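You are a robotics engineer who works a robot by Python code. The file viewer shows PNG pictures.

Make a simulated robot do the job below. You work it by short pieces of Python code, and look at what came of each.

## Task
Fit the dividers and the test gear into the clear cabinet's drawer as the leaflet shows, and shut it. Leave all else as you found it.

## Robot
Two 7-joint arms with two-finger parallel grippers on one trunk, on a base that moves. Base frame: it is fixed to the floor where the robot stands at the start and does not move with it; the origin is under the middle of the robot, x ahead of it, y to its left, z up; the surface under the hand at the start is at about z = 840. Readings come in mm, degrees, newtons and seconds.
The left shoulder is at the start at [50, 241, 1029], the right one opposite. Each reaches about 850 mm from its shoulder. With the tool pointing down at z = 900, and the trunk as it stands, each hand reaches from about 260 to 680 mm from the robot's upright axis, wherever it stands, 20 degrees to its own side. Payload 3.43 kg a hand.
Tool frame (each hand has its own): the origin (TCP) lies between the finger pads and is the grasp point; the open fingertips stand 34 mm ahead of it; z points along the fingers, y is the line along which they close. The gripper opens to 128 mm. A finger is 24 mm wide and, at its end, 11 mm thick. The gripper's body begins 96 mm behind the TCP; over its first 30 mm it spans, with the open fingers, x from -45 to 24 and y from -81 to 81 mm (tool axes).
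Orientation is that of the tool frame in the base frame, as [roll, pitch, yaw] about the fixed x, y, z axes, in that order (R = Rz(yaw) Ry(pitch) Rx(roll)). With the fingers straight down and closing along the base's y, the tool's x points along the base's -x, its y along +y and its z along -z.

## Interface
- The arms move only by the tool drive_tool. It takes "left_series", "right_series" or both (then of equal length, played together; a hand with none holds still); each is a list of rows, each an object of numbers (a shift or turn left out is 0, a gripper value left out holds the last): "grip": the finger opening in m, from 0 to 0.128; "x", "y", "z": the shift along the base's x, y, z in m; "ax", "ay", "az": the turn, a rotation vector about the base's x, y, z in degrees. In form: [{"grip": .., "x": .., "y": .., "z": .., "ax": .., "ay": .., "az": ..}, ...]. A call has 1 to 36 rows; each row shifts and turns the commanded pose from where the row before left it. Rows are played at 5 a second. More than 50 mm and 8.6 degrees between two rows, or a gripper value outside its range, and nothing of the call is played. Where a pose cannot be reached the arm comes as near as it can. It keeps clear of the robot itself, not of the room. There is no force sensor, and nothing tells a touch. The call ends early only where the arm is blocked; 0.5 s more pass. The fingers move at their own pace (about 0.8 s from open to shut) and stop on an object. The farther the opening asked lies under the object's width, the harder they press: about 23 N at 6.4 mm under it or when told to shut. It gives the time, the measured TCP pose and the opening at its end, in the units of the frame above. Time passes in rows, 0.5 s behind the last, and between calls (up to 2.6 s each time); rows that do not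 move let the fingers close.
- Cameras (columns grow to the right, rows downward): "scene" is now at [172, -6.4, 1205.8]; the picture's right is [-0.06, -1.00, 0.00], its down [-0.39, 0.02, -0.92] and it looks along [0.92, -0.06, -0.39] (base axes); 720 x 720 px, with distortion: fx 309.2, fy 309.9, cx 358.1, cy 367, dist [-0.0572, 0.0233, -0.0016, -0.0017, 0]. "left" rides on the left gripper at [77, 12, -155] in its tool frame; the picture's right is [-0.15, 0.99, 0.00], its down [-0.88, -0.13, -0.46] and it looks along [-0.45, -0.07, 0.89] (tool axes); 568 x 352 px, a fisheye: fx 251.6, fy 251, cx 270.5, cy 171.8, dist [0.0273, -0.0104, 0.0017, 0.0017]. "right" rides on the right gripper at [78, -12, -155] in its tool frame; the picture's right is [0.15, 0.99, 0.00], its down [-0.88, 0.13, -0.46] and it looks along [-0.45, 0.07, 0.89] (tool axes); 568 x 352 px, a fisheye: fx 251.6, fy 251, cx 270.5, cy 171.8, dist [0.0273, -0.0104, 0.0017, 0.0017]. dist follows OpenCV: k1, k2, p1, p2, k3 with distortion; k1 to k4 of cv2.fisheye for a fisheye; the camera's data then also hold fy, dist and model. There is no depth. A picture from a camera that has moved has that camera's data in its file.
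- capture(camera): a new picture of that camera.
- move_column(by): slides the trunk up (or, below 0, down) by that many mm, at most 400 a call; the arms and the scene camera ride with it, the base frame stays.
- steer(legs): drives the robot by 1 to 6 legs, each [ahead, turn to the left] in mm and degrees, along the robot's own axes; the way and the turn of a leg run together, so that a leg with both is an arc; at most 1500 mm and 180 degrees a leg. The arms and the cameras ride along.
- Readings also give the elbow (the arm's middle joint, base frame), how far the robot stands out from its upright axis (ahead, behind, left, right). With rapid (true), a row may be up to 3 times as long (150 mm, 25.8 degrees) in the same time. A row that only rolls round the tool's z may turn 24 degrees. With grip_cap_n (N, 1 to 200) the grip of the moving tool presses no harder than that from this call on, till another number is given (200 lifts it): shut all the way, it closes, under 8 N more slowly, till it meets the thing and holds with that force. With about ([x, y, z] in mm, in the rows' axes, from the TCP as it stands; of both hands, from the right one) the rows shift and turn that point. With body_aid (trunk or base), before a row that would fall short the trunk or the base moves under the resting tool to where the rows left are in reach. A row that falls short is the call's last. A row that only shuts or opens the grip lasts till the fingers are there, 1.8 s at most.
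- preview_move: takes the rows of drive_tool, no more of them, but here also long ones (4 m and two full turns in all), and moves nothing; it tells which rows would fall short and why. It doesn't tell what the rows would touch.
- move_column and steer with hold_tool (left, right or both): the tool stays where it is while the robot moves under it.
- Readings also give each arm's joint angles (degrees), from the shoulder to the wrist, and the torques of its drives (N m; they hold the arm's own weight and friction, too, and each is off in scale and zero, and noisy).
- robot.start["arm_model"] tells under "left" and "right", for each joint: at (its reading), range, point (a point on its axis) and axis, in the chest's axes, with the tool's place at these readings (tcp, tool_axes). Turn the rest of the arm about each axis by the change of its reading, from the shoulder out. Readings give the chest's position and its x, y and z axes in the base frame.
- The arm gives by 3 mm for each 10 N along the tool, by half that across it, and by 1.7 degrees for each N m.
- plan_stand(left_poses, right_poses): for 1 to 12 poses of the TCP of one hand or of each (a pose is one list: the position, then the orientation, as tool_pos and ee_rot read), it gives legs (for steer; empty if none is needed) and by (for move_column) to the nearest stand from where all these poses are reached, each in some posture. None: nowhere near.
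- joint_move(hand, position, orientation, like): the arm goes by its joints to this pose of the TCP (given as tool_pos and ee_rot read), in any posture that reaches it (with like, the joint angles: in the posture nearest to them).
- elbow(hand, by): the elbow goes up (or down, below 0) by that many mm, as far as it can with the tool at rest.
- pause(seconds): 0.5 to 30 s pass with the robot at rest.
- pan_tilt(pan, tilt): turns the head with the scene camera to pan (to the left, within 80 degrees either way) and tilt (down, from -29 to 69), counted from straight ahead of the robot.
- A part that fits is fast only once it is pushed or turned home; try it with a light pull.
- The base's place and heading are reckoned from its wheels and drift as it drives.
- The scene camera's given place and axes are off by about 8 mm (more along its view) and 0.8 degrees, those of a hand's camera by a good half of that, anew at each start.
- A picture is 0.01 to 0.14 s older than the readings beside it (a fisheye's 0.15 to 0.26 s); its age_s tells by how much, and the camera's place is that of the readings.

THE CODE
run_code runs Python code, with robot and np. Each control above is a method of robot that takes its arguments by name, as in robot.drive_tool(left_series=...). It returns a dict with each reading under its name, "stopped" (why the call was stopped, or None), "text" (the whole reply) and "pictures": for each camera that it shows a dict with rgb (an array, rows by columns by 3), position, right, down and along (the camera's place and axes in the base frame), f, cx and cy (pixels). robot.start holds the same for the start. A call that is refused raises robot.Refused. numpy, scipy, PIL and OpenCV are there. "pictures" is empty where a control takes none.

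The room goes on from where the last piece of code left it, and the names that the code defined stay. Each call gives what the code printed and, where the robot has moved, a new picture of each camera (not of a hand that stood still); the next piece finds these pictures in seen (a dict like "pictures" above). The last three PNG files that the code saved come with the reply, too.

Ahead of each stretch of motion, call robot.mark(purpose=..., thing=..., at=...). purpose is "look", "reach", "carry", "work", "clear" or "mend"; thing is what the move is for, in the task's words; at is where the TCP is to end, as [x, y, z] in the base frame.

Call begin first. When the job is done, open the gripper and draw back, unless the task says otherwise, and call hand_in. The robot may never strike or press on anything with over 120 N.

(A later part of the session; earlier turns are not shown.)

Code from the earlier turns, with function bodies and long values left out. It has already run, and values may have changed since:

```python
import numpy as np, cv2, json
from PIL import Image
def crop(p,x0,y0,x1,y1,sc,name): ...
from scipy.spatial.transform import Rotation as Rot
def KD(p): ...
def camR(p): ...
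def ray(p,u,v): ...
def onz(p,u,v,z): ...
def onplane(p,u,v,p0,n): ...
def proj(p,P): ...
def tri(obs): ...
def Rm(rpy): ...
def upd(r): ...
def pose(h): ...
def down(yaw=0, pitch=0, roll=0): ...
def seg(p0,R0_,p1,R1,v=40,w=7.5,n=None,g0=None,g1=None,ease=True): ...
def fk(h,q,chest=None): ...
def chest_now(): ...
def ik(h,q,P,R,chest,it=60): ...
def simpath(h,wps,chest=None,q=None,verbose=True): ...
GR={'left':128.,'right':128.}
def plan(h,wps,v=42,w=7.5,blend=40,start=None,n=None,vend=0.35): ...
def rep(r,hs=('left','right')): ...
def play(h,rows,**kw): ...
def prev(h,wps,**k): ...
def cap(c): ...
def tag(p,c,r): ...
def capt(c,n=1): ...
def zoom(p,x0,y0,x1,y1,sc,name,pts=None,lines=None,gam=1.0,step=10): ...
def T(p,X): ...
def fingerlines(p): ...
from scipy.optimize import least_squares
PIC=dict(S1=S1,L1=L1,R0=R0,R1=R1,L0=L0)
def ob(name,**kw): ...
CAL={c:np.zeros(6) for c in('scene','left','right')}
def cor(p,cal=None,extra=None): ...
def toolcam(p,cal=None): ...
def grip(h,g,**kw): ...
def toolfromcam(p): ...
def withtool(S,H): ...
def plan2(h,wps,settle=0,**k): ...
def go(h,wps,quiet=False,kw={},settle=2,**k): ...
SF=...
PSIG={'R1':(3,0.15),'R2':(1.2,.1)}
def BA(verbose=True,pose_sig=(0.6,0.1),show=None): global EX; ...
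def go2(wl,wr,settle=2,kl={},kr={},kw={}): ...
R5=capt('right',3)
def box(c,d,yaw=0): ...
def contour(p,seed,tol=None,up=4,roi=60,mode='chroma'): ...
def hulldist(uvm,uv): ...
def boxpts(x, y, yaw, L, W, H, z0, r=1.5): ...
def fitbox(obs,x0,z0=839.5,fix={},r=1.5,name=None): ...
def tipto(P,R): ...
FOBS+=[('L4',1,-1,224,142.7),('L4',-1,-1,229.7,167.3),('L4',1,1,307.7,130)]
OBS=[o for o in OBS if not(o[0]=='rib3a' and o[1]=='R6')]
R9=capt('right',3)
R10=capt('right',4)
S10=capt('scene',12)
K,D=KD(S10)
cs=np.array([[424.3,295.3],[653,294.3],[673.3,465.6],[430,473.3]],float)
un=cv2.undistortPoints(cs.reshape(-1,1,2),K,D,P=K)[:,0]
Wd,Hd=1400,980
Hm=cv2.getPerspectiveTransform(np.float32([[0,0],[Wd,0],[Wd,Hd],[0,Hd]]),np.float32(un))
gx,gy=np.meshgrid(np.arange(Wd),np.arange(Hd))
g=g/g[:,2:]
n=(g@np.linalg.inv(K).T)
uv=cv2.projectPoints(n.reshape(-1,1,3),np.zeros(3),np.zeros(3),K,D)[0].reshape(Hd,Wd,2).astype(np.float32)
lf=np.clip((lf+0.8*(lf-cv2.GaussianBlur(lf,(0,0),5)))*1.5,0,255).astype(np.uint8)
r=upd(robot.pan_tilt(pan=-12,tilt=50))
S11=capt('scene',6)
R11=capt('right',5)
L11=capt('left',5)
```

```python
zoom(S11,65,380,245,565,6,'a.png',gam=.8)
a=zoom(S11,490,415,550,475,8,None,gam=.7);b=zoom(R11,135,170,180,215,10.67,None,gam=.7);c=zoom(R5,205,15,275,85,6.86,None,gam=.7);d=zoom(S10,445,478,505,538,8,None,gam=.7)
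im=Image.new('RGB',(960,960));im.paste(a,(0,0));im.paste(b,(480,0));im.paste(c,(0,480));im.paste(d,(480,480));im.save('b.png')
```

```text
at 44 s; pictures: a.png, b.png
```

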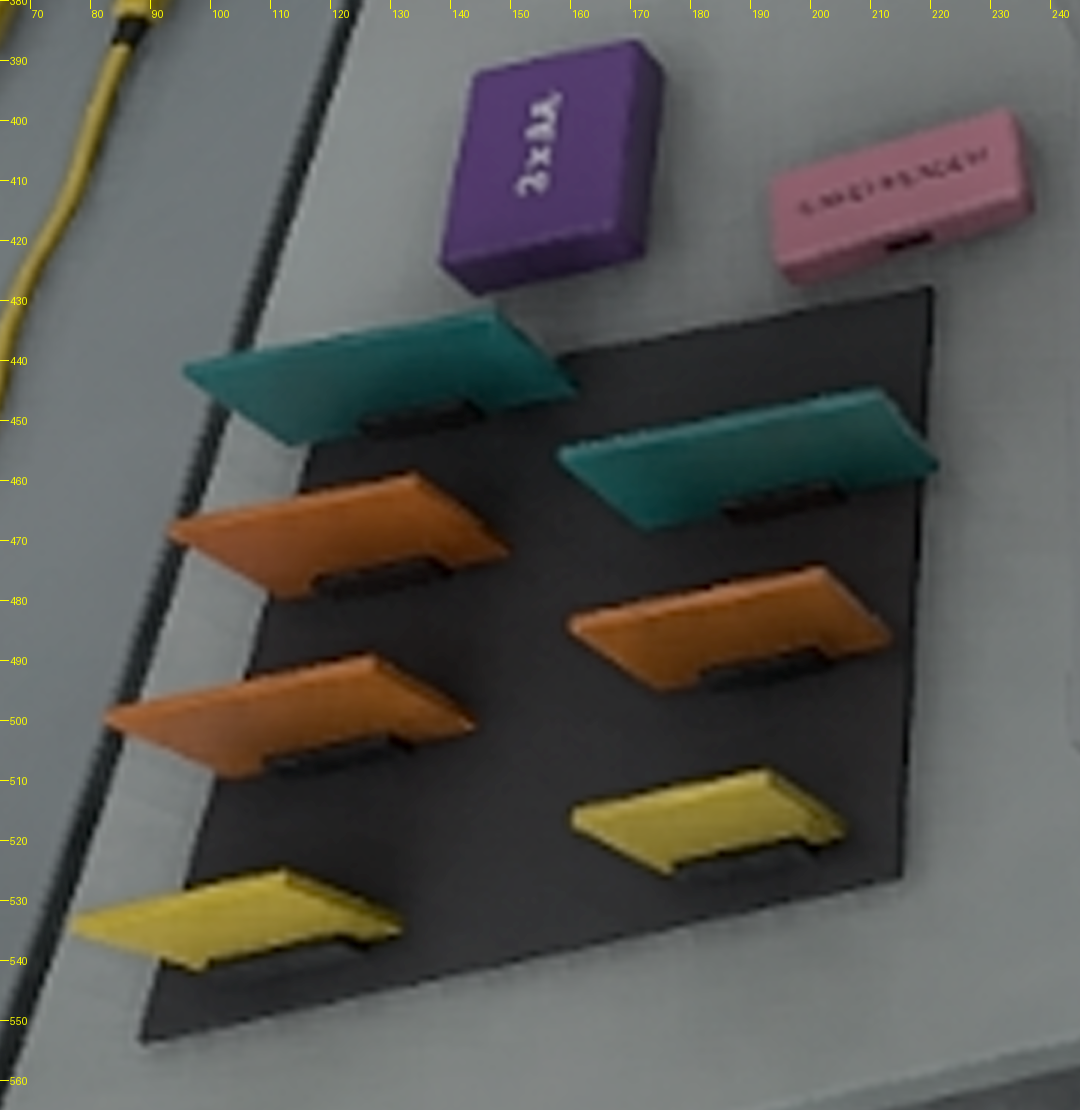

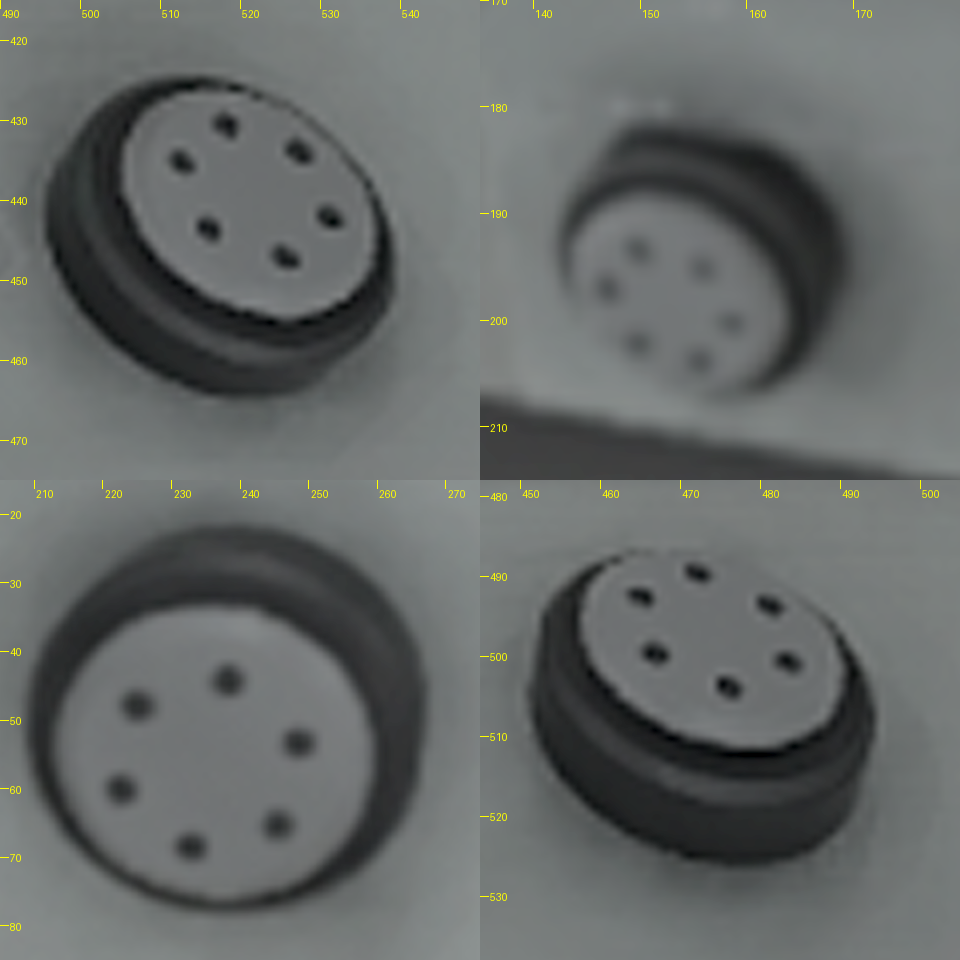

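```python
for k in PIC: PIC[k]['stand']=0
for k,p in dict(S11=S11,R11=R11,L11=L11).items(): p['stand']=1;PIC[k]=p
ob('oFL',S11=(261,516.3),L11=(148,29),S10=(207.7,519.7));ob('oFR',S11=(474,466.7),L11=(37,80),R11=(145,160.3),S10=(421,518))
ob('oBL',S11=(258.3,407),L11=(170.5,122.3),S10=(245.3,444.3),R11=(239,2.7));ob('oBR',S11=(431,375.7),L11=(61,150),S10=(403.5,442.7),R10=(356.3,166.7))
ob('aL',S11=(237,316.5),L11=(160.3,200.5),S10=(249.5,366.7));ob('aR',S11=(425.5,289.2),L11=(43,212),R11=(271.3,216.3),R10=(442.3,226.7),S4=(400,365.8))
ob('bL',S11=(237.7,298),R11=(348.5,3.5),S10=(256,358.3));ob('bR',S11=(416,273.3),L11=(53.5,229.3),R10=(465.3,229.7),S4=(397.3,357.8))
for i,(a,b,c,d) in enumerate(zip([(472.1,489.6),(481.1,493.6),(483.5,500.8),(476.1,503.9),(466.9,499.8),(465.1,492.5)],[(232.8,68.5),(222.8,60),(225.1,47.8),(238.2,44.3),(248.4,53.3),(245.5,65.3)],[(518.25,430.6),(527.4,433.9),(531.25,442.1),(525.75,447.25),(516,443.6),(512.75,435.25)],[(158.7,200.2),(155.6,203.7),(149.8,202.1),(146.9,197.1),(149.8,193.3),(155.8,195.1)])):
    ob('w%d'%i,S10=a+(.35,),R5=b+(.35,),S11=c+(.35,),R11=d+(.4,))
for n,a in dict(rkFL=(88,553.7),rkFR=(215.5,526),rkBR=(220.3,427.5),y1L=(160.2,516),y1R=(193.3,508.8),o1L=(159.7,484),o1R=(202,475),t1L=(158,455.7),t1R=(211.5,445.3),t2L=(95.7,441.5),t2R=(147.3,432),usb=(216.4,420.1)).items(): ob(n,S11=a)
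for n,a in dict(rkBR=(201.3,103.3),rkFL=(277.7,1.5),y1R=(183,23),y1L=(208.5,17),o1R=(183.7,50),o1L=(218.5,42.3),t1R=(183.5,77.3),t1L=(229.5,67),t2R=(247.5,92),t2L=(294,84.5)).items(): ob(n,L11=a)
def standT(q,G):
    q=dict(q);R=Rot.from_euler('z',G[2],degrees=True).as_matrix();c=np.array([600,0,0.])
    q['position']=R@(q['position']-c)+c+[G[0],G[1],0]
    for k in('right','down','along'):q[k]=R@q[k]
    return q
G0=np.zeros(3)
from scipy.sparse import lil_matrix
def BA(verbose=True,pose_sig=(0.7,0.1),show=None):
    global EX,G0
    names=sorted({o[0] for o in OBS}); pics=sorted({o[1] for o in OBS}|{a[0] for a in SF})
    X0=np.array([tri([(cor(PIC[o[1]]),o[2],o[3]) for o in OBS if o[0]==n])[0] for n in names])
    idx={n:i for i,n in enumerate(names)}
    byp={k:[o for o in OBS if o[1]==k] for k in pics}
    sig=np.array([np.repeat(PSIG.get(k,pose_sig),3) for k in pics])
    nc=24+6*len(pics)
    def unpack(x):
        cal=dict(scene=x[:6],left=x[6:12],right=x[12:18]); return cal,x[18:21],x[21:24],x[24:nc].reshape(-1,6),x[nc:].reshape(-1,3)
    def cams(x):
        cal,f,G,E,X=unpack(x); Q={k:cor(PIC[k],cal,E[j]) for j,k in enumerate(pics)}
        return Q,{k:(standT(Q[k],G) if PIC[k]['stand']==0 else Q[k]) for k in pics}
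    def res(x):
        cal,f,G,E,X=unpack(x); out=[];Q,QQ=cams(x)
        for k in pics:
            o=byp[k]
            if not o: continue
            uv=proj(QQ[k],X[[idx[a[0]] for a in o]]); out.append(((uv-[[a[2],a[3]] for a in o])/np.array([[a[4]] for a in o])).ravel())
        TC={c:toolcam(PIC[k],cal) for c,k in(('left','L0'),('right','R0'))}
        for k,sx,sy,u,v in FOBS:
            p=PIC[k]; out.append((proj(TC[p['cam']],[sx*f[0],sy*(p['open']/2+f[2]),f[1]])[0]-[u,v])/0.6)
        for ks,kh,sx,sy,u,v in SF:
            p=PIC[kh];a,b=toolfromcam(p); out.append((proj(Q[ks],a+b@[sx*f[0],sy*(p['open']/2+f[2]),f[1]])[0]-[u,v])/1.0)
        out.append(cal['scene']/[5,5,8,.6,.6,.6]);out.append(cal['left']/[3,3,5,.4,.4,.4]);out.append(cal['right']/[3,3,5,.4,.4,.4])
        out.append((f-[12,34,0])/[1,.5,.4]); out.append((E/sig).ravel()); out.append(G/[20,20,2])
        return np.concatenate(out)
    x0=np.r_[CAL['scene'],CAL['left'],CAL['right'],11.3,34,0.4,G0,np.zeros(6*len(pics)),X0.ravel()]
    sol=least_squares(res,x0,loss='soft_l1',f_scale=2,max_nfev=12)
    cal,f,G,E,X=unpack(sol.x); CAL.update({k:v.copy() for k,v in cal.items()});G0=G.copy()
    sd=np.sqrt(np.diag(np.linalg.inv(sol.jac.T@sol.jac)))
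    PT={n:X[idx[n]] for n in names}
    EX=cams(sol.x)[1]
    if verbose:
        with np.printoptions(precision=2):
            print('rms',np.sqrt(np.mean(sol.fun**2)),'finger',f,'stand',G)
            for i,c in enumerate(('scene','left','right')): print(c,CAL[c],'sd',sd[6*i:6*i+6])
            for j,k in enumerate(pics):
                if PIC[k]['stand']>0 or np.abs(E[j]/sig[j]).max()>1.2: print(k,E[j])
        S=sd[nc:].reshape(-1,3)
        for n in names:
            e=[(o[1],np.round(proj(EX[o[1]],PT[n])[0]-[o[2],o[3]],1).tolist()) for o in OBS if o[0]==n]
            e=[a for a in e if np.abs(a[1]).max()>0.9]
            if show is None or e or any(n.startswith(x) for x in show): print(n,PT[n],S[idx[n]],e)
    return PT
import time;t0=time.time()
PT=BA(show=['o','a','b','w0','w3','y1','t','rk']);print(time.time()-t0)
```

```text
rms 0.6644311869005188 finger [11.35 34.25  0.65] stand [ 0.69 -0.02  0.05]
scene [ 6.08  4.2  -4.08 -0.32  0.22  0.45] sd [1.16 1.31 0.92 0.16 0.13 0.1 ]
left [ 2.65 -0.19  7.89 -0.43 -0.13 -0.17] sd [0.49 0.63 0.83 0.16 0.13 0.09]
right [-4.64  1.63 -6.25 -0.56  0.22 -0.24] sd [0.6  0.71 0.82 0.17 0.14 0.09]
L11 [-0.64  0.15  0.37  0.03  0.09  0.02]
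L4 [ 0.91 -0.34 -0.44 -0.04  0.03 -0.06]
R1 [-2.44 -4.36  1.05 -0.    0.08 -0.06]
R11 [ 0.15  0.42 -0.15  0.04 -0.03 -0.09]
S11 [-0.33  0.23  0.35  0.01  0.03  0.01]
aL [722.2 159.8 967.1] [1.2 0.8 1.3] []
aR [ 706.1 -129.8  968. ] [1.  1.1 1.2] []
bL [765.  157.1 968.2] [1.2 0.9 1.6] []
bR [ 750.  -132.1  968. ] [1.7 1.3 1.5] []
lfy2 [ 557.  -478.8  871.5] [3.2 4.2 3.7] [('S1', [0.3, 1.4]), ('R1', [0.6, 1.2])]
o1L [534.8 285.  883.2] [0.9 0.7 1. ] []
o1R [532.8 233.6 882.8] [0.8 0.7 0.9] []
oBL [636.4 163.2 853. ] [1.7 0.9 2.1] [('L11', [-1.6, -1.1]), ('R11', [3.2, -0.1])]
oBR [ 625.5 -126.   847.4] [1.4 1.2 1.8] []
oFL [475.4 173.1 848.3] [1.  0.9 1.4] []
oFR [ 460.1 -117.9  847.4] [1.  1.1 1.6] []
pC [590.3  76.7 860.3] [1.4 1.  1.5] [('R3', [-1.2, 1.1]), ('L2', [1.1, -0.5])]
rkBR [622.9 225.2 842.2] [0.9 0.8 1. ] []
rkFL [488.9 381.3 840.9] [1.  0.9 1.3] []
rkFR [480.9 232.2 841.3] [0.9 0.8 1.1] []
t1L [575.3 291.2 883.2] [0.9 0.7 1.1] [('L11', [-1.0, 0.7])]
t1R [571.8 223.  883.1] [0.8 0.7 0.9] []
t2L [619.1 378.  882.6] [1.  0.9 1.3] []
t2R [615.7 310.1 883.2] [1.  0.8 1.2] []
w0 [ 485.4 -197.8  865.1] [1.  1.  1.5] []
w3 [ 459.7 -192.9  865.5] [1.  1.  1.5] []
y1L [495.3 280.1 883.4] [0.9 0.8 1. ] []
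y1R [493.5 242.9 883.2] [0.8 0.8 0.9] []
27.677768230438232
at 44 s; pictures: none, as the robot has not moved
```

```python
from scipy.ndimage import map_coordinates, gaussian_filter
DR=dict(x=549.5,y=22.5,z=848.3,yaw=-3.15,W=291.4,D=166,pitch=36.3,sp=5.8,ins=1.3,h=36,xa=-44.5,xb=11.5)
def dT(P,d=None):
    d=d or DR; return np.atleast_2d(P)@Rot.from_euler('z',d['yaw'],degrees=True).as_matrix().T+[d['x'],d['y'],d['z']]
def dInv(P,d=None):
    d=d or DR; return (np.atleast_2d(P)-[d['x'],d['y'],d['z']])@Rot.from_euler('z',d['yaw'],degrees=True).as_matrix()
def pairs(d):
    o={}
    for k in range(1,8):
        y=(4-k)*d['pitch']
        o['F%d'%k]=(np.array([-d['D']/2+d['ins'],y,0]),np.array([0,1.,0]));o['B%d'%k]=(np.array([d['D']/2-d['ins'],y,0]),np.array([0,1.,0]))
    for n in 'ab':
        o['L'+n]=(np.array([d['x'+n],d['W']/2-d['ins'],0]),np.array([1.,0,0]));o['R'+n]=(np.array([d['x'+n],-d['W']/2+d['ins'],0]),np.array([1.,0,0]))
    return o
def drawlines(d=None,floor=True):
    d=d or DR;L=[]
    for n,(c,e) in pairs(d).items():
        for sg in(-1,1): L.append(dT([c+sg*e*d['sp']/2,c+sg*e*d['sp']/2+[0,0,d['h']]],d))
    a,b=d['D']/2,d['W']/2
    if floor:L.append((dT([[-a,-b,0],[-a,b,0],[a,b,0],[a,-b,0],[-a,-b,0]],d),(255,0,0)))
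    return L
def gray(p): return p['rgb'].astype(float)@[.3,.5,.2]
def samp(g,uv): return map_coordinates(g,[uv[...,1],uv[...,0]],order=3,mode='nearest',prefilter=True)
def pairprofile(q,g,name,d,z0=0.2,z1=0.85,half=7):
    c,e=pairs(d)[name]; zs=np.linspace(z0,z1,14)*d['h']
    mid=proj(q,dT([c+[0,0,z] for z in zs],d)); t=mid[-1]-mid[0]; ln=np.linalg.norm(t); t/=ln; n=np.array([-t[1],t[0]])
    a=proj(q,dT([c+e*d['sp']/2+[0,0,zs[7]],c-e*d['sp']/2+[0,0,zs[7]]],d)); sep=abs((a[0]-a[1])@n)
    ss=np.arange(-half,half+.01,.2); uv=mid[:,None]+ss[None,:,None]*n
    H,W=g.shape
    if uv.min()<1 or uv[...,0].max()>W-2 or uv[...,1].max()>H-2: return None
    x0,y0=np.floor(uv.reshape(-1,2).min(0)-4).clip(0).astype(int);x1,y1=np.ceil(uv.reshape(-1,2).max(0)+5).astype(int)
    pr=np.median(samp(g[y0:y1,x0:x1],uv-[x0,y0]),0)
    return ss,pr,sep,n,mid[7],ln,zs[7]
def pairfit(q,g,name,d,**k):
    o=pairprofile(q,g,name,d,**k)
    if o is None: return None
    ss,pr,sep,n,m,ln,z=o
    if ln<4: return None
    best=None
    for c0 in np.arange(-2.5,2.51,.05):
      for sg in(.7,.9,1.2):
        w=np.abs(ss-c0)<sep/2+3.2
        A=np.c_[np.exp(-(ss-c0-sep/2)**2/2/sg**2)+np.exp(-(ss-c0+sep/2)**2/2/sg**2),np.ones_like(ss),ss][w]
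        x,*_=np.linalg.lstsq(A,pr[w],rcond=None); r2=1-np.var(pr[w]-A@x)/max(np.var(pr[w]-A[:,1:]@np.linalg.lstsq(A[:,1:],pr[w],rcond=None)[0]),1e-6)
        if x[0]>0 and(best is None or r2>best[0]): best=(r2,c0,x[0],sg)
    if best is None or best[0]<0.7 or best[2]<5: return None
    return dict(name=name,uv=m+best[1]*n,n=n,z=z,off=best[1],r2=best[0],amp=best[2],sep=sep,sg=best[3])
R9['stand']=0
VIEWS=dict(S11=EX['S11'],L11=EX['L11'],R10=EX['R10'],S10=EX['S10'],R9=standT(cor(R9),G0),R11=EX['R11'])
MEAS={}
for k,q in VIEWS.items():
    g=gray(q); MEAS[k]=[m for m in(pairfit(q,g,n,DR) for n in pairs(DR)) if m]
    print(k,[(m['name'],round(m['off'],2),round(m['r2'],2)) for m in MEAS[k]])
zoom(VIEWS['S11'],235,355,495,530,4.6,'a.png',lines=drawlines(),gam=.8)
```

```text
S11 [('F1', np.float64(-0.95), np.float64(0.9)), ('B1', np.float64(-0.9), np.float64(0.88)), ('F2', np.float64(-0.95), np.float64(0.9)), ('B2', np.float64(-0.95), np.float64(0.83)), ('F3', np.float64(-0.85), np.float64(0.87)), ('B3', np.float64(-1.0), np.float64(0.84)), ('F4', np.float64(-0.85), np.float64(0.89)), ('B4', np.float64(-1.1), np.float64(0.72)), ('F5', np.float64(-0.75), np.float64(0.9)), ('B5', np.float64(-1.1), np.float64(0.88)), ('F6', np.float64(-0.7), np.float64(0.89)), ('B6', np.float64(-0.95), np.float64(0.96)), ('F7', np.float64(-0.65), np.float64(0.9)), ('B7', np.float64(-1.0), np.float64(0.77)), ('La', np.float64(-0.1), np.float64(0.94)), ('Ra', np.float64(-1.75), np.float64(0.94)), ('Lb', np.float64(-0.45), np.float64(0.97)), ('Rb', np.float64(-1.15), np.float64(0.96))]
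L11 [('F1', np.float64(-0.15), np.float64(0.95)), ('B1', np.float64(-0.1), np.float64(0.99)), ('F2', np.float64(-0.1), np.float64(0.97)), ('B2', np.float64(-0.05), np.float64(0.98)), ('F3', np.float64(-0.15), np.float64(0.97)), ('B3', np.float64(-0.15), np.float64(0.99)), ('F4', np.float64(-0.2), np.float64(0.97)), ('B4', np.float64(-0.1), np.float64(0.99)), ('F5', np.float64(-0.2), np.float64(0.96)), ('B5', np.float64(-0.2), np.float64(0.99)), ('F6', np.float64(-0.3), np.float64(0.96)), ('B6', np.float64(-0.15), np.float64(0.99)), ('F7', np.float64(-0.25), np.float64(0.95)), ('B7', np.float64(-0.3), np.float64(0.96)), ('La', np.float64(-0.8), np.float64(0.95)), ('Ra', np.float64(-0.8), np.float64(0.86)), ('Lb', np.float64(-0.05), np.float64(0.96))]
R10 [('B2', np.float64(-0.45), np.float64(0.96)), ('B3', np.float64(-0.3), np.float64(0.81)), ('B4', np.float64(-0.45), np.float64(0.85)), ('B5', np.float64(-0.35), np.float64(0.85)), ('B6', np.float64(-0.3), np.float64(0.93)), ('F7', np.float64(0.7), np.float64(0.98)), ('B7', np.float64(-0.15), np.float64(0.96)), ('Ra', np.float64(-0.8), np.float64(0.93))]
S10 [('F1', np.float64(-0.65), np.float64(0.9)), ('F2', np.float64(-0.65), np.float64(0.92)), ('B2', np.float64(-0.4), np.float64(0.74)), ('F3', np.float64(-0.6), np.float64(0.88)), ('F4', np.float64(-0.7), np.float64(0.89)), ('F5', np.float64(-0.55), np.float64(0.84)), ('B5', np.float64(-0.45), np.float64(0.72)), ('F6', np.float64(-0.55), np.float64(0.94)), ('F7', np.float64(-0.6), np.float64(0.84)), ('La', np.float64(0.2), np.float64(0.95)), ('Ra', np.float64(-1.2), np.float64(0.99)), ('Lb', np.float64(-0.25), np.float64(0.98)), ('Rb', np.float64(-0.95), np.float64(0.99))]
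R9 [('F1', np.float64(-2.45), np.float64(0.95)), ('F2', np.float64(-2.4), np.float64(0.92)), ('B3', np.float64(-1.2), np.float64(0.89)), ('F4', np.float64(-2.1), np.float64(0.91)), ('B4', np.float64(-1.95), np.float64(0.89)), ('F6', np.float64(-1.5), np.float64(0.93)), ('F7', np.float64(-1.2), np.float64(0.95)), ('B7', np.float64(-1.35), np.float64(0.82)), ('La', np.float64(-1.4), np.float64(0.98)), ('Ra', np.float64(-1.95), np.float64(0.98)), ('Lb', np.float64(-1.65), np.float64(0.99)), ('Rb', np.float64(-1.45), np.float64(1.0))]
R11 [('F1', np.float64(0.3), np.float64(0.94)), ('F2', np.float64(0.2), np.float64(0.89)), ('F3', np.float64(0.3), np.float64(0.95)), ('F4', np.float64(0.2), np.float64(0.94)), ('F5', np.float64(-0.0), np.float64(0.98)), ('B5', np.float64(-0.75), np.float64(0.99)), ('F6', np.float64(-0.15), np.float64(0.98)), ('B6', np.float64(-0.8), np.float64(0.99)), ('F7', np.float64(0.05), np.float64(0.98)), ('B7', np.float64(1.3), np.float64(0.98)), ('Rb', np.float64(-0.15), np.float64(0.96))]
at 44 s; pictures: a.png
```

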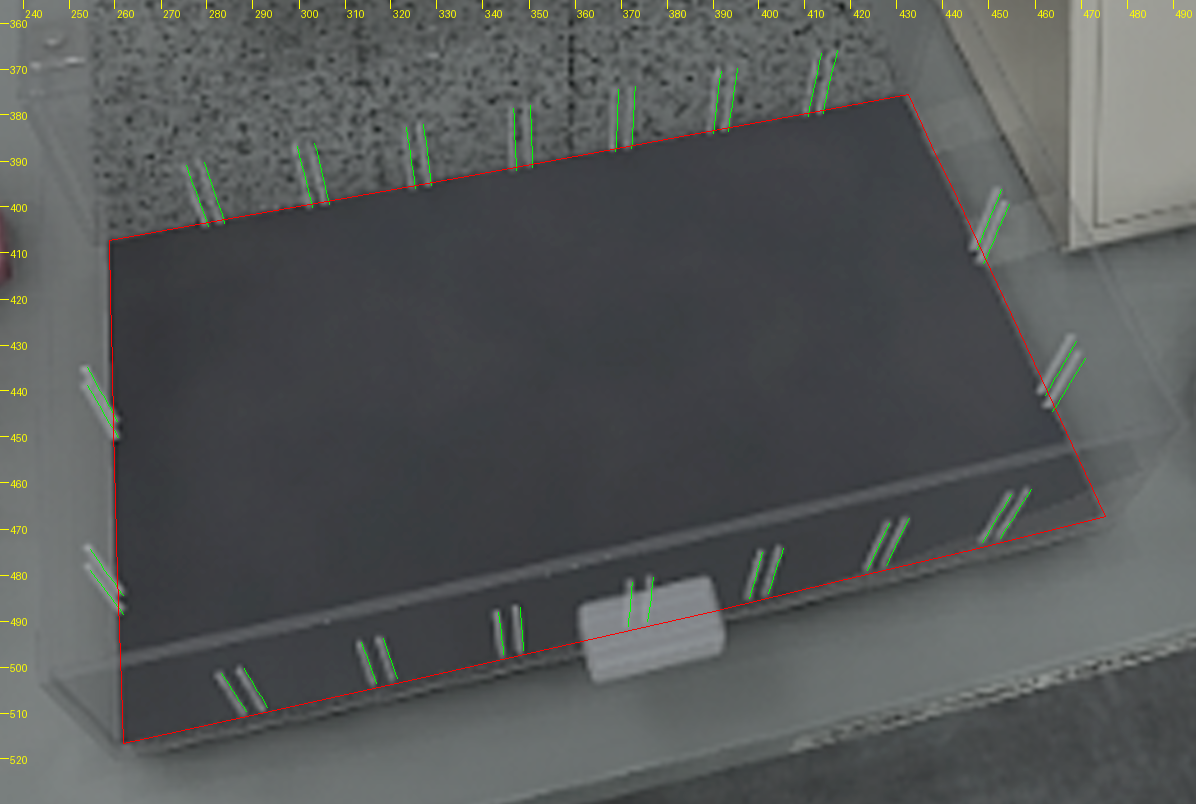

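```python
DR=dict(x=549.5,y=23.5,z=848.3,yaw=-3.15,W=288,D=163.4,Wm=291,Dm=166,pitch=36.3,sp=5.8,ins=0.,h=36,xa=-44,xb=11.5)
def drawlines(d=None,floor=True):
    d=d or DR;L=[]
    for n,(c,e) in pairs(d).items():
        for sg in(-1,1): L.append(dT([c+sg*e*d['sp']/2,c+sg*e*d['sp']/2+[0,0,d['h']]],d))
    a,b=d['Dm']/2,d['Wm']/2
    if floor:L.append((dT([[-a,-b,0],[-a,b,0],[a,b,0],[a,-b,0],[-a,-b,0]],d),(255,0,0)))
    return L
def lsamp(g,uv):
    H,W=g.shape
    if uv.min()<1 or uv[...,0].max()>W-2 or uv[...,1].max()>H-2: return None
    x0,y0=np.floor(uv.reshape(-1,2).min(0)-4).clip(0).astype(int);x1,y1=np.ceil(uv.reshape(-1,2).max(0)+5).astype(int)
    return samp(g[y0:y1,x0:x1],uv-[x0,y0])
def edgefit(q,g,P0,P1,toward=None,half=4,minstep=12,search=2.5):
    """step edge along the 3D segment; g rises toward the 3D direction 'toward'"""
    mid=proj(q,np.linspace(P0,P1,9)); t=mid[-1]-mid[0]
    if np.linalg.norm(t)<1.5: return None
    t/=np.linalg.norm(t); n=np.array([-t[1],t[0]]); Pm=(np.array(P0)+P1)/2
    if toward is not None and (proj(q,Pm+toward)[0]-mid[4])@n<0: n=-n
    ss=np.arange(-half,half+.01,.1); v=lsamp(g,mid[:,None]+ss[None,:,None]*n)
    if v is None: return None
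    pr=v.mean(0); gr=np.gradient(gaussian_filter(pr,4),.1)
    if toward is None: gr=np.abs(gr)
    w=np.abs(ss)<=search; i=np.flatnonzero(w)[np.argmax(gr[w])]
    if gr[i]*2.5<minstep or abs(ss[i])>search-.05: return None
    k=(np.abs(ss-ss[i])<1.3); ww=np.clip(gr[k]-.4*gr[i],0,None); c=(ss[k]*ww).sum()/ww.sum()
    return dict(uv=mid[4]+c*n,n=n,off=c,step=gr[i]*2.5)
def matpt(side,f,d):
    a,b=d['Dm']/2,d['Wm']/2
    return {'F':[-a,f*b,0],'B':[a,f*b,0],'L':[f*a,b,0],'R':[f*a,-b,0]}[side]
OUT={'F':[-1,0,0],'B':[1,0,0],'L':[0,1,0],'R':[0,-1,0]}
def measure_drawer(q,d=None,sides='FBLR',skip=(),tops=True):
    d=d or DR; g=gray(q); M=[]
    for n in pairs(d):
        if n in skip: continue
        m=pairfit(q,g,n,d)
        if m and m['r2']>0.8:
            m['f']=(lambda dd,n=n,z=m['z']: dT(pairs(dd)[n][0]+[0,0,z],dd)[0]); m['sig']=0.12 if m['sep']>2.4 else 0.3; M.append(m)
            if tops and m['sep']>3 and m['amp']>25:
                c,e=pairs(d)[n]
                for sg in(-1,1):
                    pp=proj(q,dT([c+sg*e*d['sp']/2+[0,0,d['h']-10],c+sg*e*d['sp']/2+[0,0,d['h']]],d))+m['off']*m['n']
                    t=pp[1]-pp[0];t/=np.linalg.norm(t); ss=np.arange(-4,4.01,.1);v=lsamp(g,pp[1]+ss[:,None]*t)
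                    if v is None: continue
                    gr=-np.gradient(gaussian_filter(v,4),.1);i=np.argmax(gr)
                    if gr[i]>8 and abs(ss[i])<3: M.append(dict(name=n+'top',uv=pp[1]+ss[i]*t,n=t,off=ss[i],sig=.5,f=(lambda dd,n=n,sg=sg: dT(pairs(dd)[n][0]+sg*pairs(dd)[n][1]*dd['sp']/2+[0,0,dd['h']],dd)[0])))
    for sd in sides:
        fs=np.array([-7,-5,-3,-1,1,3,5,7])/8 if sd in'FB' else [-.8,-.2,.4,.75]
        for f in fs:
            df=.05 if sd in 'FB' else .1
            m=edgefit(q,g,dT(matpt(sd,f-df,d),d)[0],dT(matpt(sd,f+df,d),d)[0],dT(OUT[sd],d)[0]-dT([0,0,0],d)[0])
            if m: m.update(name='mat'+sd,sig=.3,f=(lambda dd,sd=sd,f=f: dT(matpt(sd,f,dd),dd)[0]));M.append(m)
    return M
def adj(q,e):
    q=dict(q);R=Rot.from_rotvec(np.radians(e[3:])).as_matrix();q['position']=q['position']+e[:3]
    for k in('right','down','along'):q[k]=R@q[k]
    return q
def resid(q,M,d):
    if not M: return np.zeros(0)
    uv=proj(q,[m['f'](d) for m in M]); return np.array([(u-m['uv'])@m['n']/m['sig'] for u,m in zip(uv,M)])
def fit_drawer(views,meas,free,sig=(.7,.1),d0=None,verbose=True):
    d0=dict(d0 or DR); ks=list(views)
    def f(x):
        d=dict(d0);d.update(zip(free,x)); E=x[len(free):].reshape(-1,6)
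        return np.concatenate([resid(adj(views[k],E[i]),meas[k],d) for i,k in enumerate(ks)]+[(E/np.repeat(sig,3)).ravel()])
    sol=least_squares(f,np.r_[[d0[k] for k in free],np.zeros(6*len(ks))],loss='soft_l1',max_nfev=15)
    d=dict(d0);d.update(zip(free,sol.x));E=sol.x[len(free):].reshape(-1,6)
    sd=np.sqrt(np.diag(np.linalg.pinv(sol.jac.T@sol.jac)))
    out={k:adj(views[k],E[i]) for i,k in enumerate(ks)}
    if verbose:
        print({k:(round(float(d[k]),2),round(float(s_),2)) for k,s_ in zip(free,sd)})
        for i,k in enumerate(ks):
            r=resid(out[k],meas[k],d); print(k,len(r),np.round(E[i],2).tolist(),'med %.2f'%np.median(np.abs(r)),[(m['name'],round(float(a),1)) for m,a in zip(meas[k],r) if abs(a)>3])
    return d,out
for it in range(2):
    MEAS={k:measure_drawer(q,sides={'L11':'FBR','R11':'FR','S10':'BLR','R9':'','R10':'BR','S11':'BLR'}[k]) for k,q in VIEWS.items()}
    MEAS['R11']=[m for m in MEAS['R11'] if m['name'][0]!='B']
    DR,VA=fit_drawer(VIEWS,MEAS,['x','y','z','yaw','W','D','Wm','Dm','pitch','h','xa','xb'],verbose=it==1)
```

```text
{'x': (548.99, 0.54), 'y': (23.27, 0.43), 'z': (849.46, 0.96), 'yaw': (-3.12, 0.06), 'W': (287.45, 0.58), 'D': (163.52, 0.36), 'Wm': (290.06, 0.69), 'Dm': (165.48, 0.51), 'pitch': (36.27, 0.07), 'h': (36.58, 0.45), 'xa': (-43.39, 0.17), 'xb': (11.44, 0.18)}
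S11 50 [-0.19, -0.07, -0.24, -0.02, 0.05, -0.09] med 0.31 [('B6top', 5.0)]
L11 41 [-0.19, 0.44, 0.13, 0.04, 0.05, -0.05] med 0.14 []
R10 17 [0.04, 0.08, -0.38, 0.02, 0.05, 0.04] med 0.62 [('matB', -5.3), ('matB', -3.4)]
S10 39 [0.0, -0.08, 0.11, 0.02, 0.02, -0.01] med 0.17 []
R9 16 [0.63, -0.43, 0.08, -0.1, -0.09, -0.16] med 0.33 []
R11 19 [-0.17, 0.05, 0.25, 0.0, 0.24, -0.01] med 0.37 []
at 44 s; pictures: none, as the robot has not moved
```

```python
YAW=DR['yaw'];ex=np.array([np.cos(np.radians(YAW)),np.sin(np.radians(YAW)),0]);ey=np.array([-ex[1],ex[0],0])
CMD={h:pose(h) for h in('left','right')}
LOG=[]
def accum(h,rows):
    p,R=CMD[h]
    for r in rows:
        p=p+1000*np.array([r.get('x',0),r.get('y',0),r.get('z',0)]);R=Rot.from_rotvec([r.get('ax',0),r.get('ay',0),r.get('az',0)],degrees=True)*R
    CMD[h]=(p,R)
def track(h,r):
    p,R=CMD[h]; e=np.array(r[h+'_tool_pos'])-p; w=(Rm(r[h+'_ee_rot'])*R.inv()).as_rotvec(degrees=True)
    LOG.append((h,e,w)); return e,w
def rep2(h,r):
    e,w=track(h,r)
    if r.get('stopped'): print('STOPPED:',r['stopped'],r['text'])
    print(h,'cmd',CMD[h][0],'read-cmd',e,np.round(w,2).tolist(),'open',r[h+'_opening'],'elbow',r[h+'_elbow'],'t',r['clock'])
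def go(h,wps,kw={},settle=2,**k):
    rows,g=plan2(h,wps,settle=settle,start=CMD[h],**k); r=play(h,rows,**kw); GR[h]=g; accum(h,rows); rep2(h,r); return r
def go2(wl,wr,settle=2,kl={},kr={},kw={}):
    a,_=plan('left',wl,start=CMD['left'],**kl);b,_=plan('right',wr,start=CMD['right'],**kr); n=max(len(a),len(b))
    a,gl=plan2('left',wl,settle=settle,n=n,start=CMD['left'],**kl);b,gr=plan2('right',wr,settle=settle,n=n,start=CMD['right'],**kr)
    while len(a)<len(b):a.append(dict(x=0.))
    while len(b)<len(a):b.append(dict(x=0.))
    for i in range(0,len(a),36):
        r=upd(robot.drive_tool(left_series=a[i:i+36],right_series=b[i:i+36],**kw))
        if r.get('stopped'):break
    GR['left']=gl;GR['right']=gr;accum('left',a);accum('right',b);rep2('left',r);rep2('right',r);return r
def prev(h,wps,**k):
    rows,g=plan2(h,wps,start=CMD[h],**k); r=robot.preview_move(**{h+'_series':rows[:36]}); print(len(rows),r['text'])
def resync(h): CMD[h]=pose(h)
ca=(PT['aL']+PT['aR'])/2; cb=(PT['bL']+PT['bR'])/2
RL=down(YAW-90)
Pg=ca+54.4*ey; Pg[2]=979.5
print(Pg)
robot.mark(purpose='reach',thing='first long divider',at=Pg.tolist())
r=go('right',[(Pg+[0,0,50],RL,22),(Pg,RL,22)],v=30,blend=15)
R12=capt('right',5);S12=capt('scene',4)
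q=cor(R12);zoom(q,210,0,340,240,4.5,'a.png',lines=[[PT['aL'],PT['aR']]]+fingerlines(q),gam=.8)
```

```text
[717.1  69.3 979.5]
right cmd [717.1  69.3 979.5] read-cmd [ 1.2  1.8 -0.6] [0.21, 0.19, -0.08] open 22.1 elbow [538.0, -164.7, 1208.9] t 45.5
at 46 s; pictures: scene, right, a.png
```

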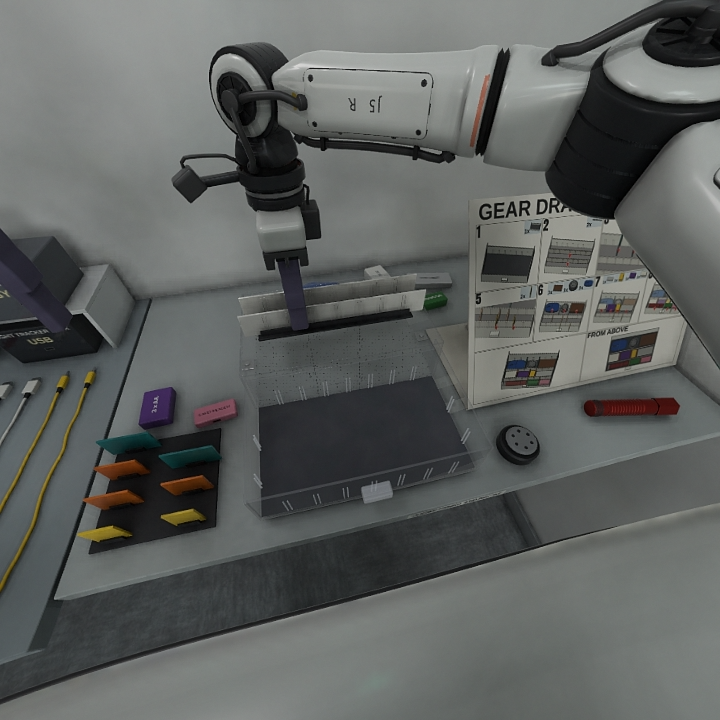

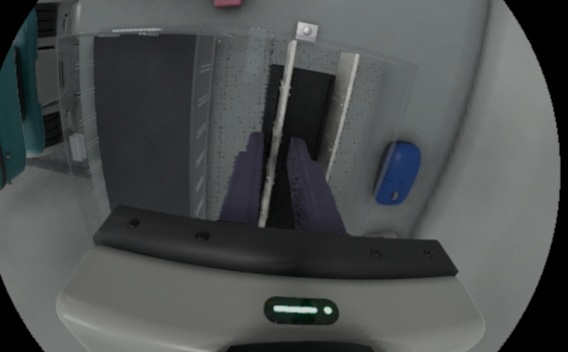

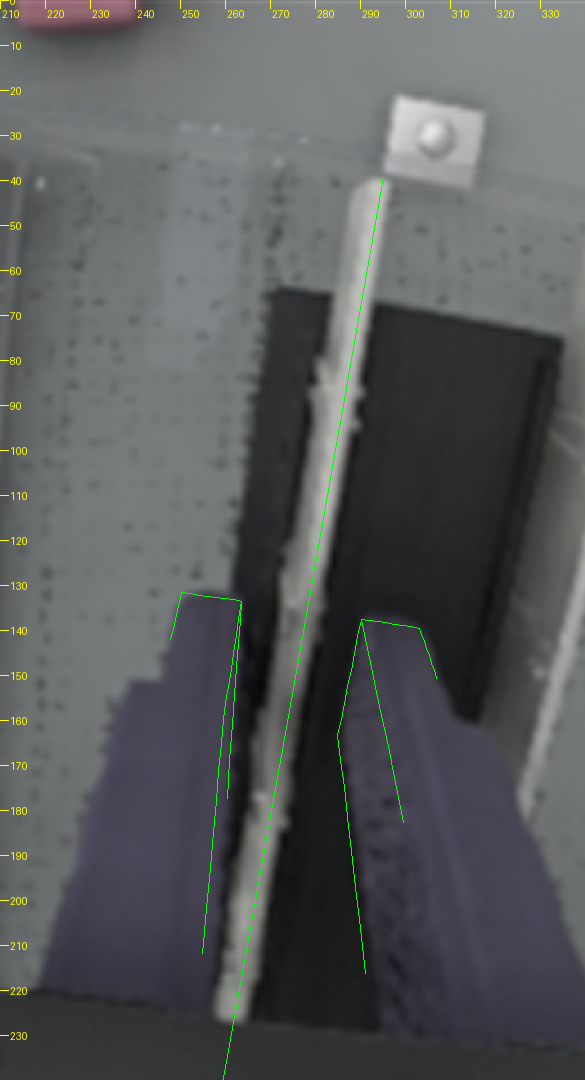

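```python
def nudge(h,d=(0,0,0),w=(0,0,0),n=1,settle=2,about=None,g=None,kw={}):
    """small shift d (mm, world) and turn w (deg, world) about the world point 'about' (default TCP)"""
    p,R=CMD[h]; rows=[]; a=p if about is None else np.array(about,float); last=p
    for i in range(1,n+1):
        Ri=Rot.from_rotvec(np.array(w,float)*i/n,degrees=True); pi=a+Ri.apply(p-a)+np.array(d,float)*i/n; s_=(pi-last)/1000;last=pi
        rows.append(dict(x=float(s_[0]),y=float(s_[1]),z=float(s_[2]),ax=w[0]/n,ay=w[1]/n,az=w[2]/n))
    rows=[{k:float(v) for k,v in r.items()} for r in rows]
    if g is not None: rows.append(dict(grip=g/1000));GR[h]=g
    rows+=[dict(x=0.)]*settle
    r=play(h,rows,**kw);accum(h,rows);rep2(h,r);return r
r=nudge('right',-1.2*ex-0.8*ey,g=0,settle=0,kw=dict(grip_cap_n=200))
robot.mark(purpose='carry',thing='first long divider, to the rear slots of the drawer',at=(dT([DR['xb'],54.4,90])[0]).tolist())
r=go('right',[(CMD['right'][0]+[0,0,32],None)],v=14)
R13=capt('right',5);S13=capt('scene',4);L13=capt('left',4)
q=cor(R13);zoom(q,210,0,340,240,4.5,'a.png',gam=.8)
zoom(S13,215,240,450,350,5,'b.png',gam=.8)
```

```text
right cmd [715.9  68.6 979.5] read-cmd [ 0.8  2.2 -0.8] [0.21, 0.19, -0.08] open 2.0 elbow [537.1, -170.2, 1210.9] t 46.4
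right cmd [ 715.9   68.6 1011.5] read-cmd [ 1.   1.6 -0.3] [0.21, 0.19, -0.08] open 2.0 elbow [532.3, -169.2, 1224.5] t 47.7
at 48 s; pictures: scene, right, a.png, b.png
```

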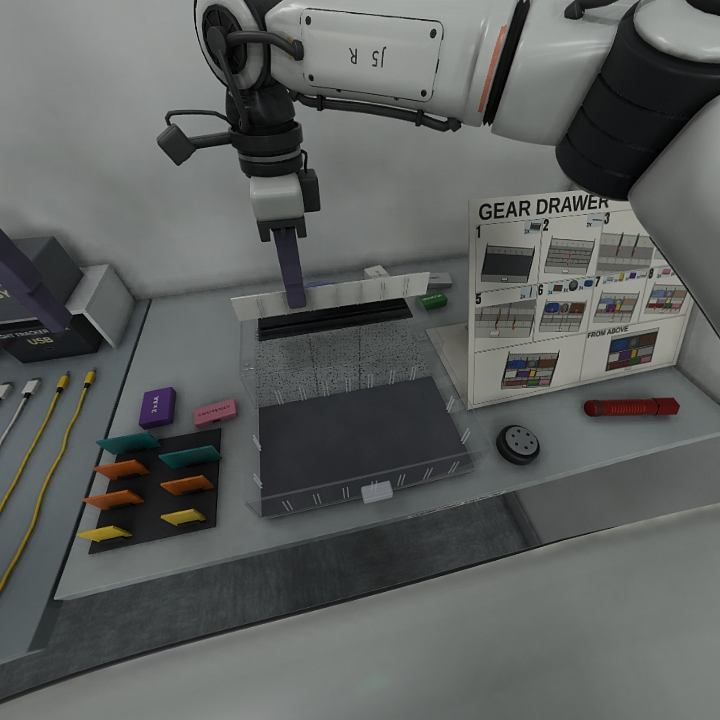

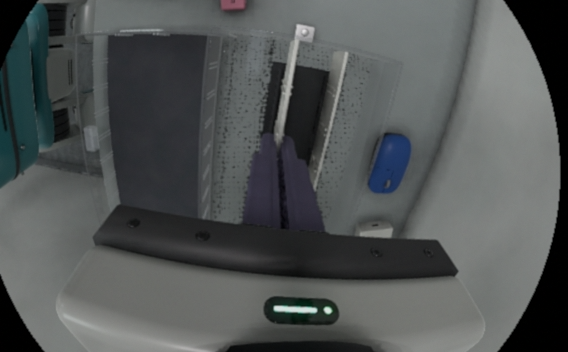

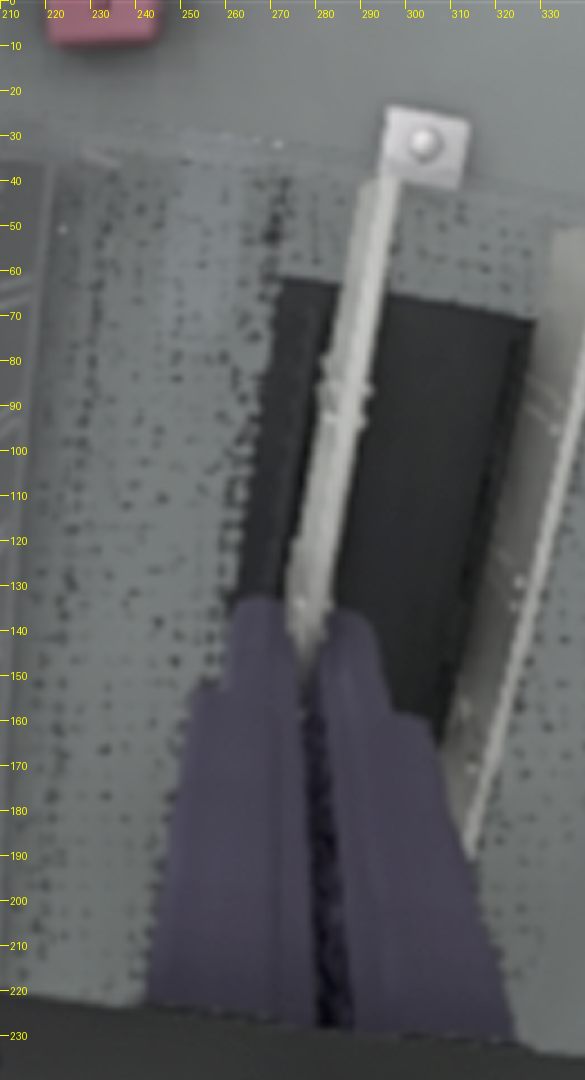

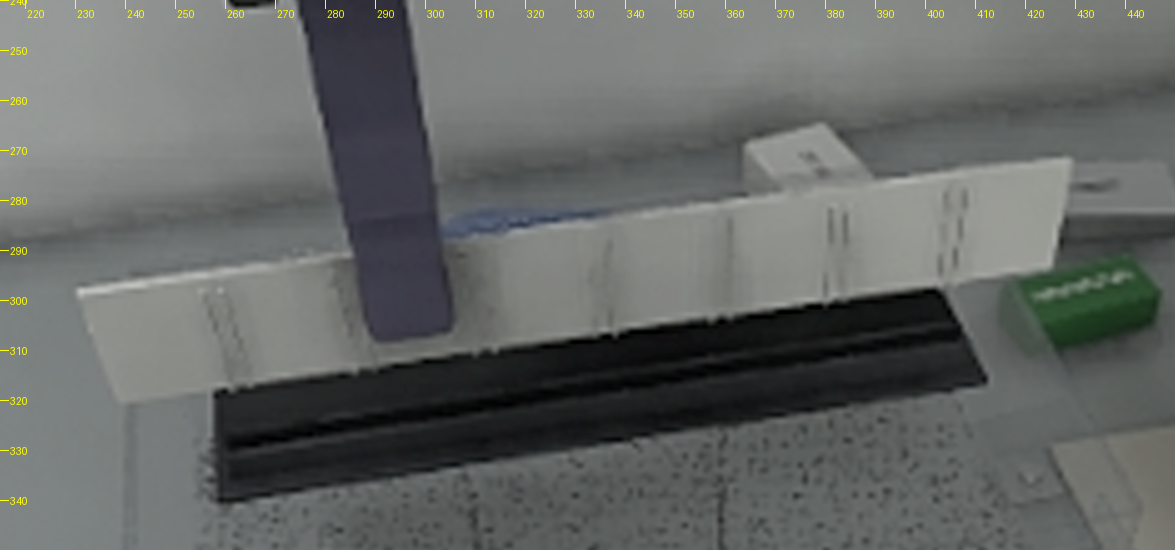

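```python
q=VA['S11']
for uv in[(300,490.3),(440,458.2)]: print('front wall top',dInv(onplane(q,*uv,dT([-84,0,0])[0],ex)))
q=VA['L11']
for uv in[(135,60),(146,103)]: print('left wall top',dInv(onplane(q,*uv,dT([0,146.3,0])[0],ey)))
Ph_=dT([DR['xb'],54.4-1.5,0])[0]-1.0*ex; Ph_[2]=981
r=go('right',[(CMD['right'][0]*[0,0,1]+Ph_*[1,1,0]+20*ex,None),(Ph_,None)],v=30,blend=20,settle=3)
R14=capt('right',6);S14=capt('scene',6);L14=capt('left',6)
zoom(R14,180,0,360,170,6,'a.png',gam=.8)
zoom(S14,215,340,495,530,4.3,'b.png',gam=.8)
zoom(L14,0,10,200,170,5.5,'c.png',gam=.8)
```

```text
front wall top [[-84.   86.2  66.2]]
front wall top [[-84.  -78.3  68.2]]
left wall top [[-32.6 146.3  65.6]]
left wall top [[ 32.  146.3  65.5]]
right cmd [562.3  75.5 981. ] read-cmd [ 0.7  0.3 -0.5] [0.21, 0.19, -0.08] open 2.0 elbow [515.7, -218.8, 1237.0] t 49.8
at 50 s; pictures: scene, right, a.png, b.png, c.png
```

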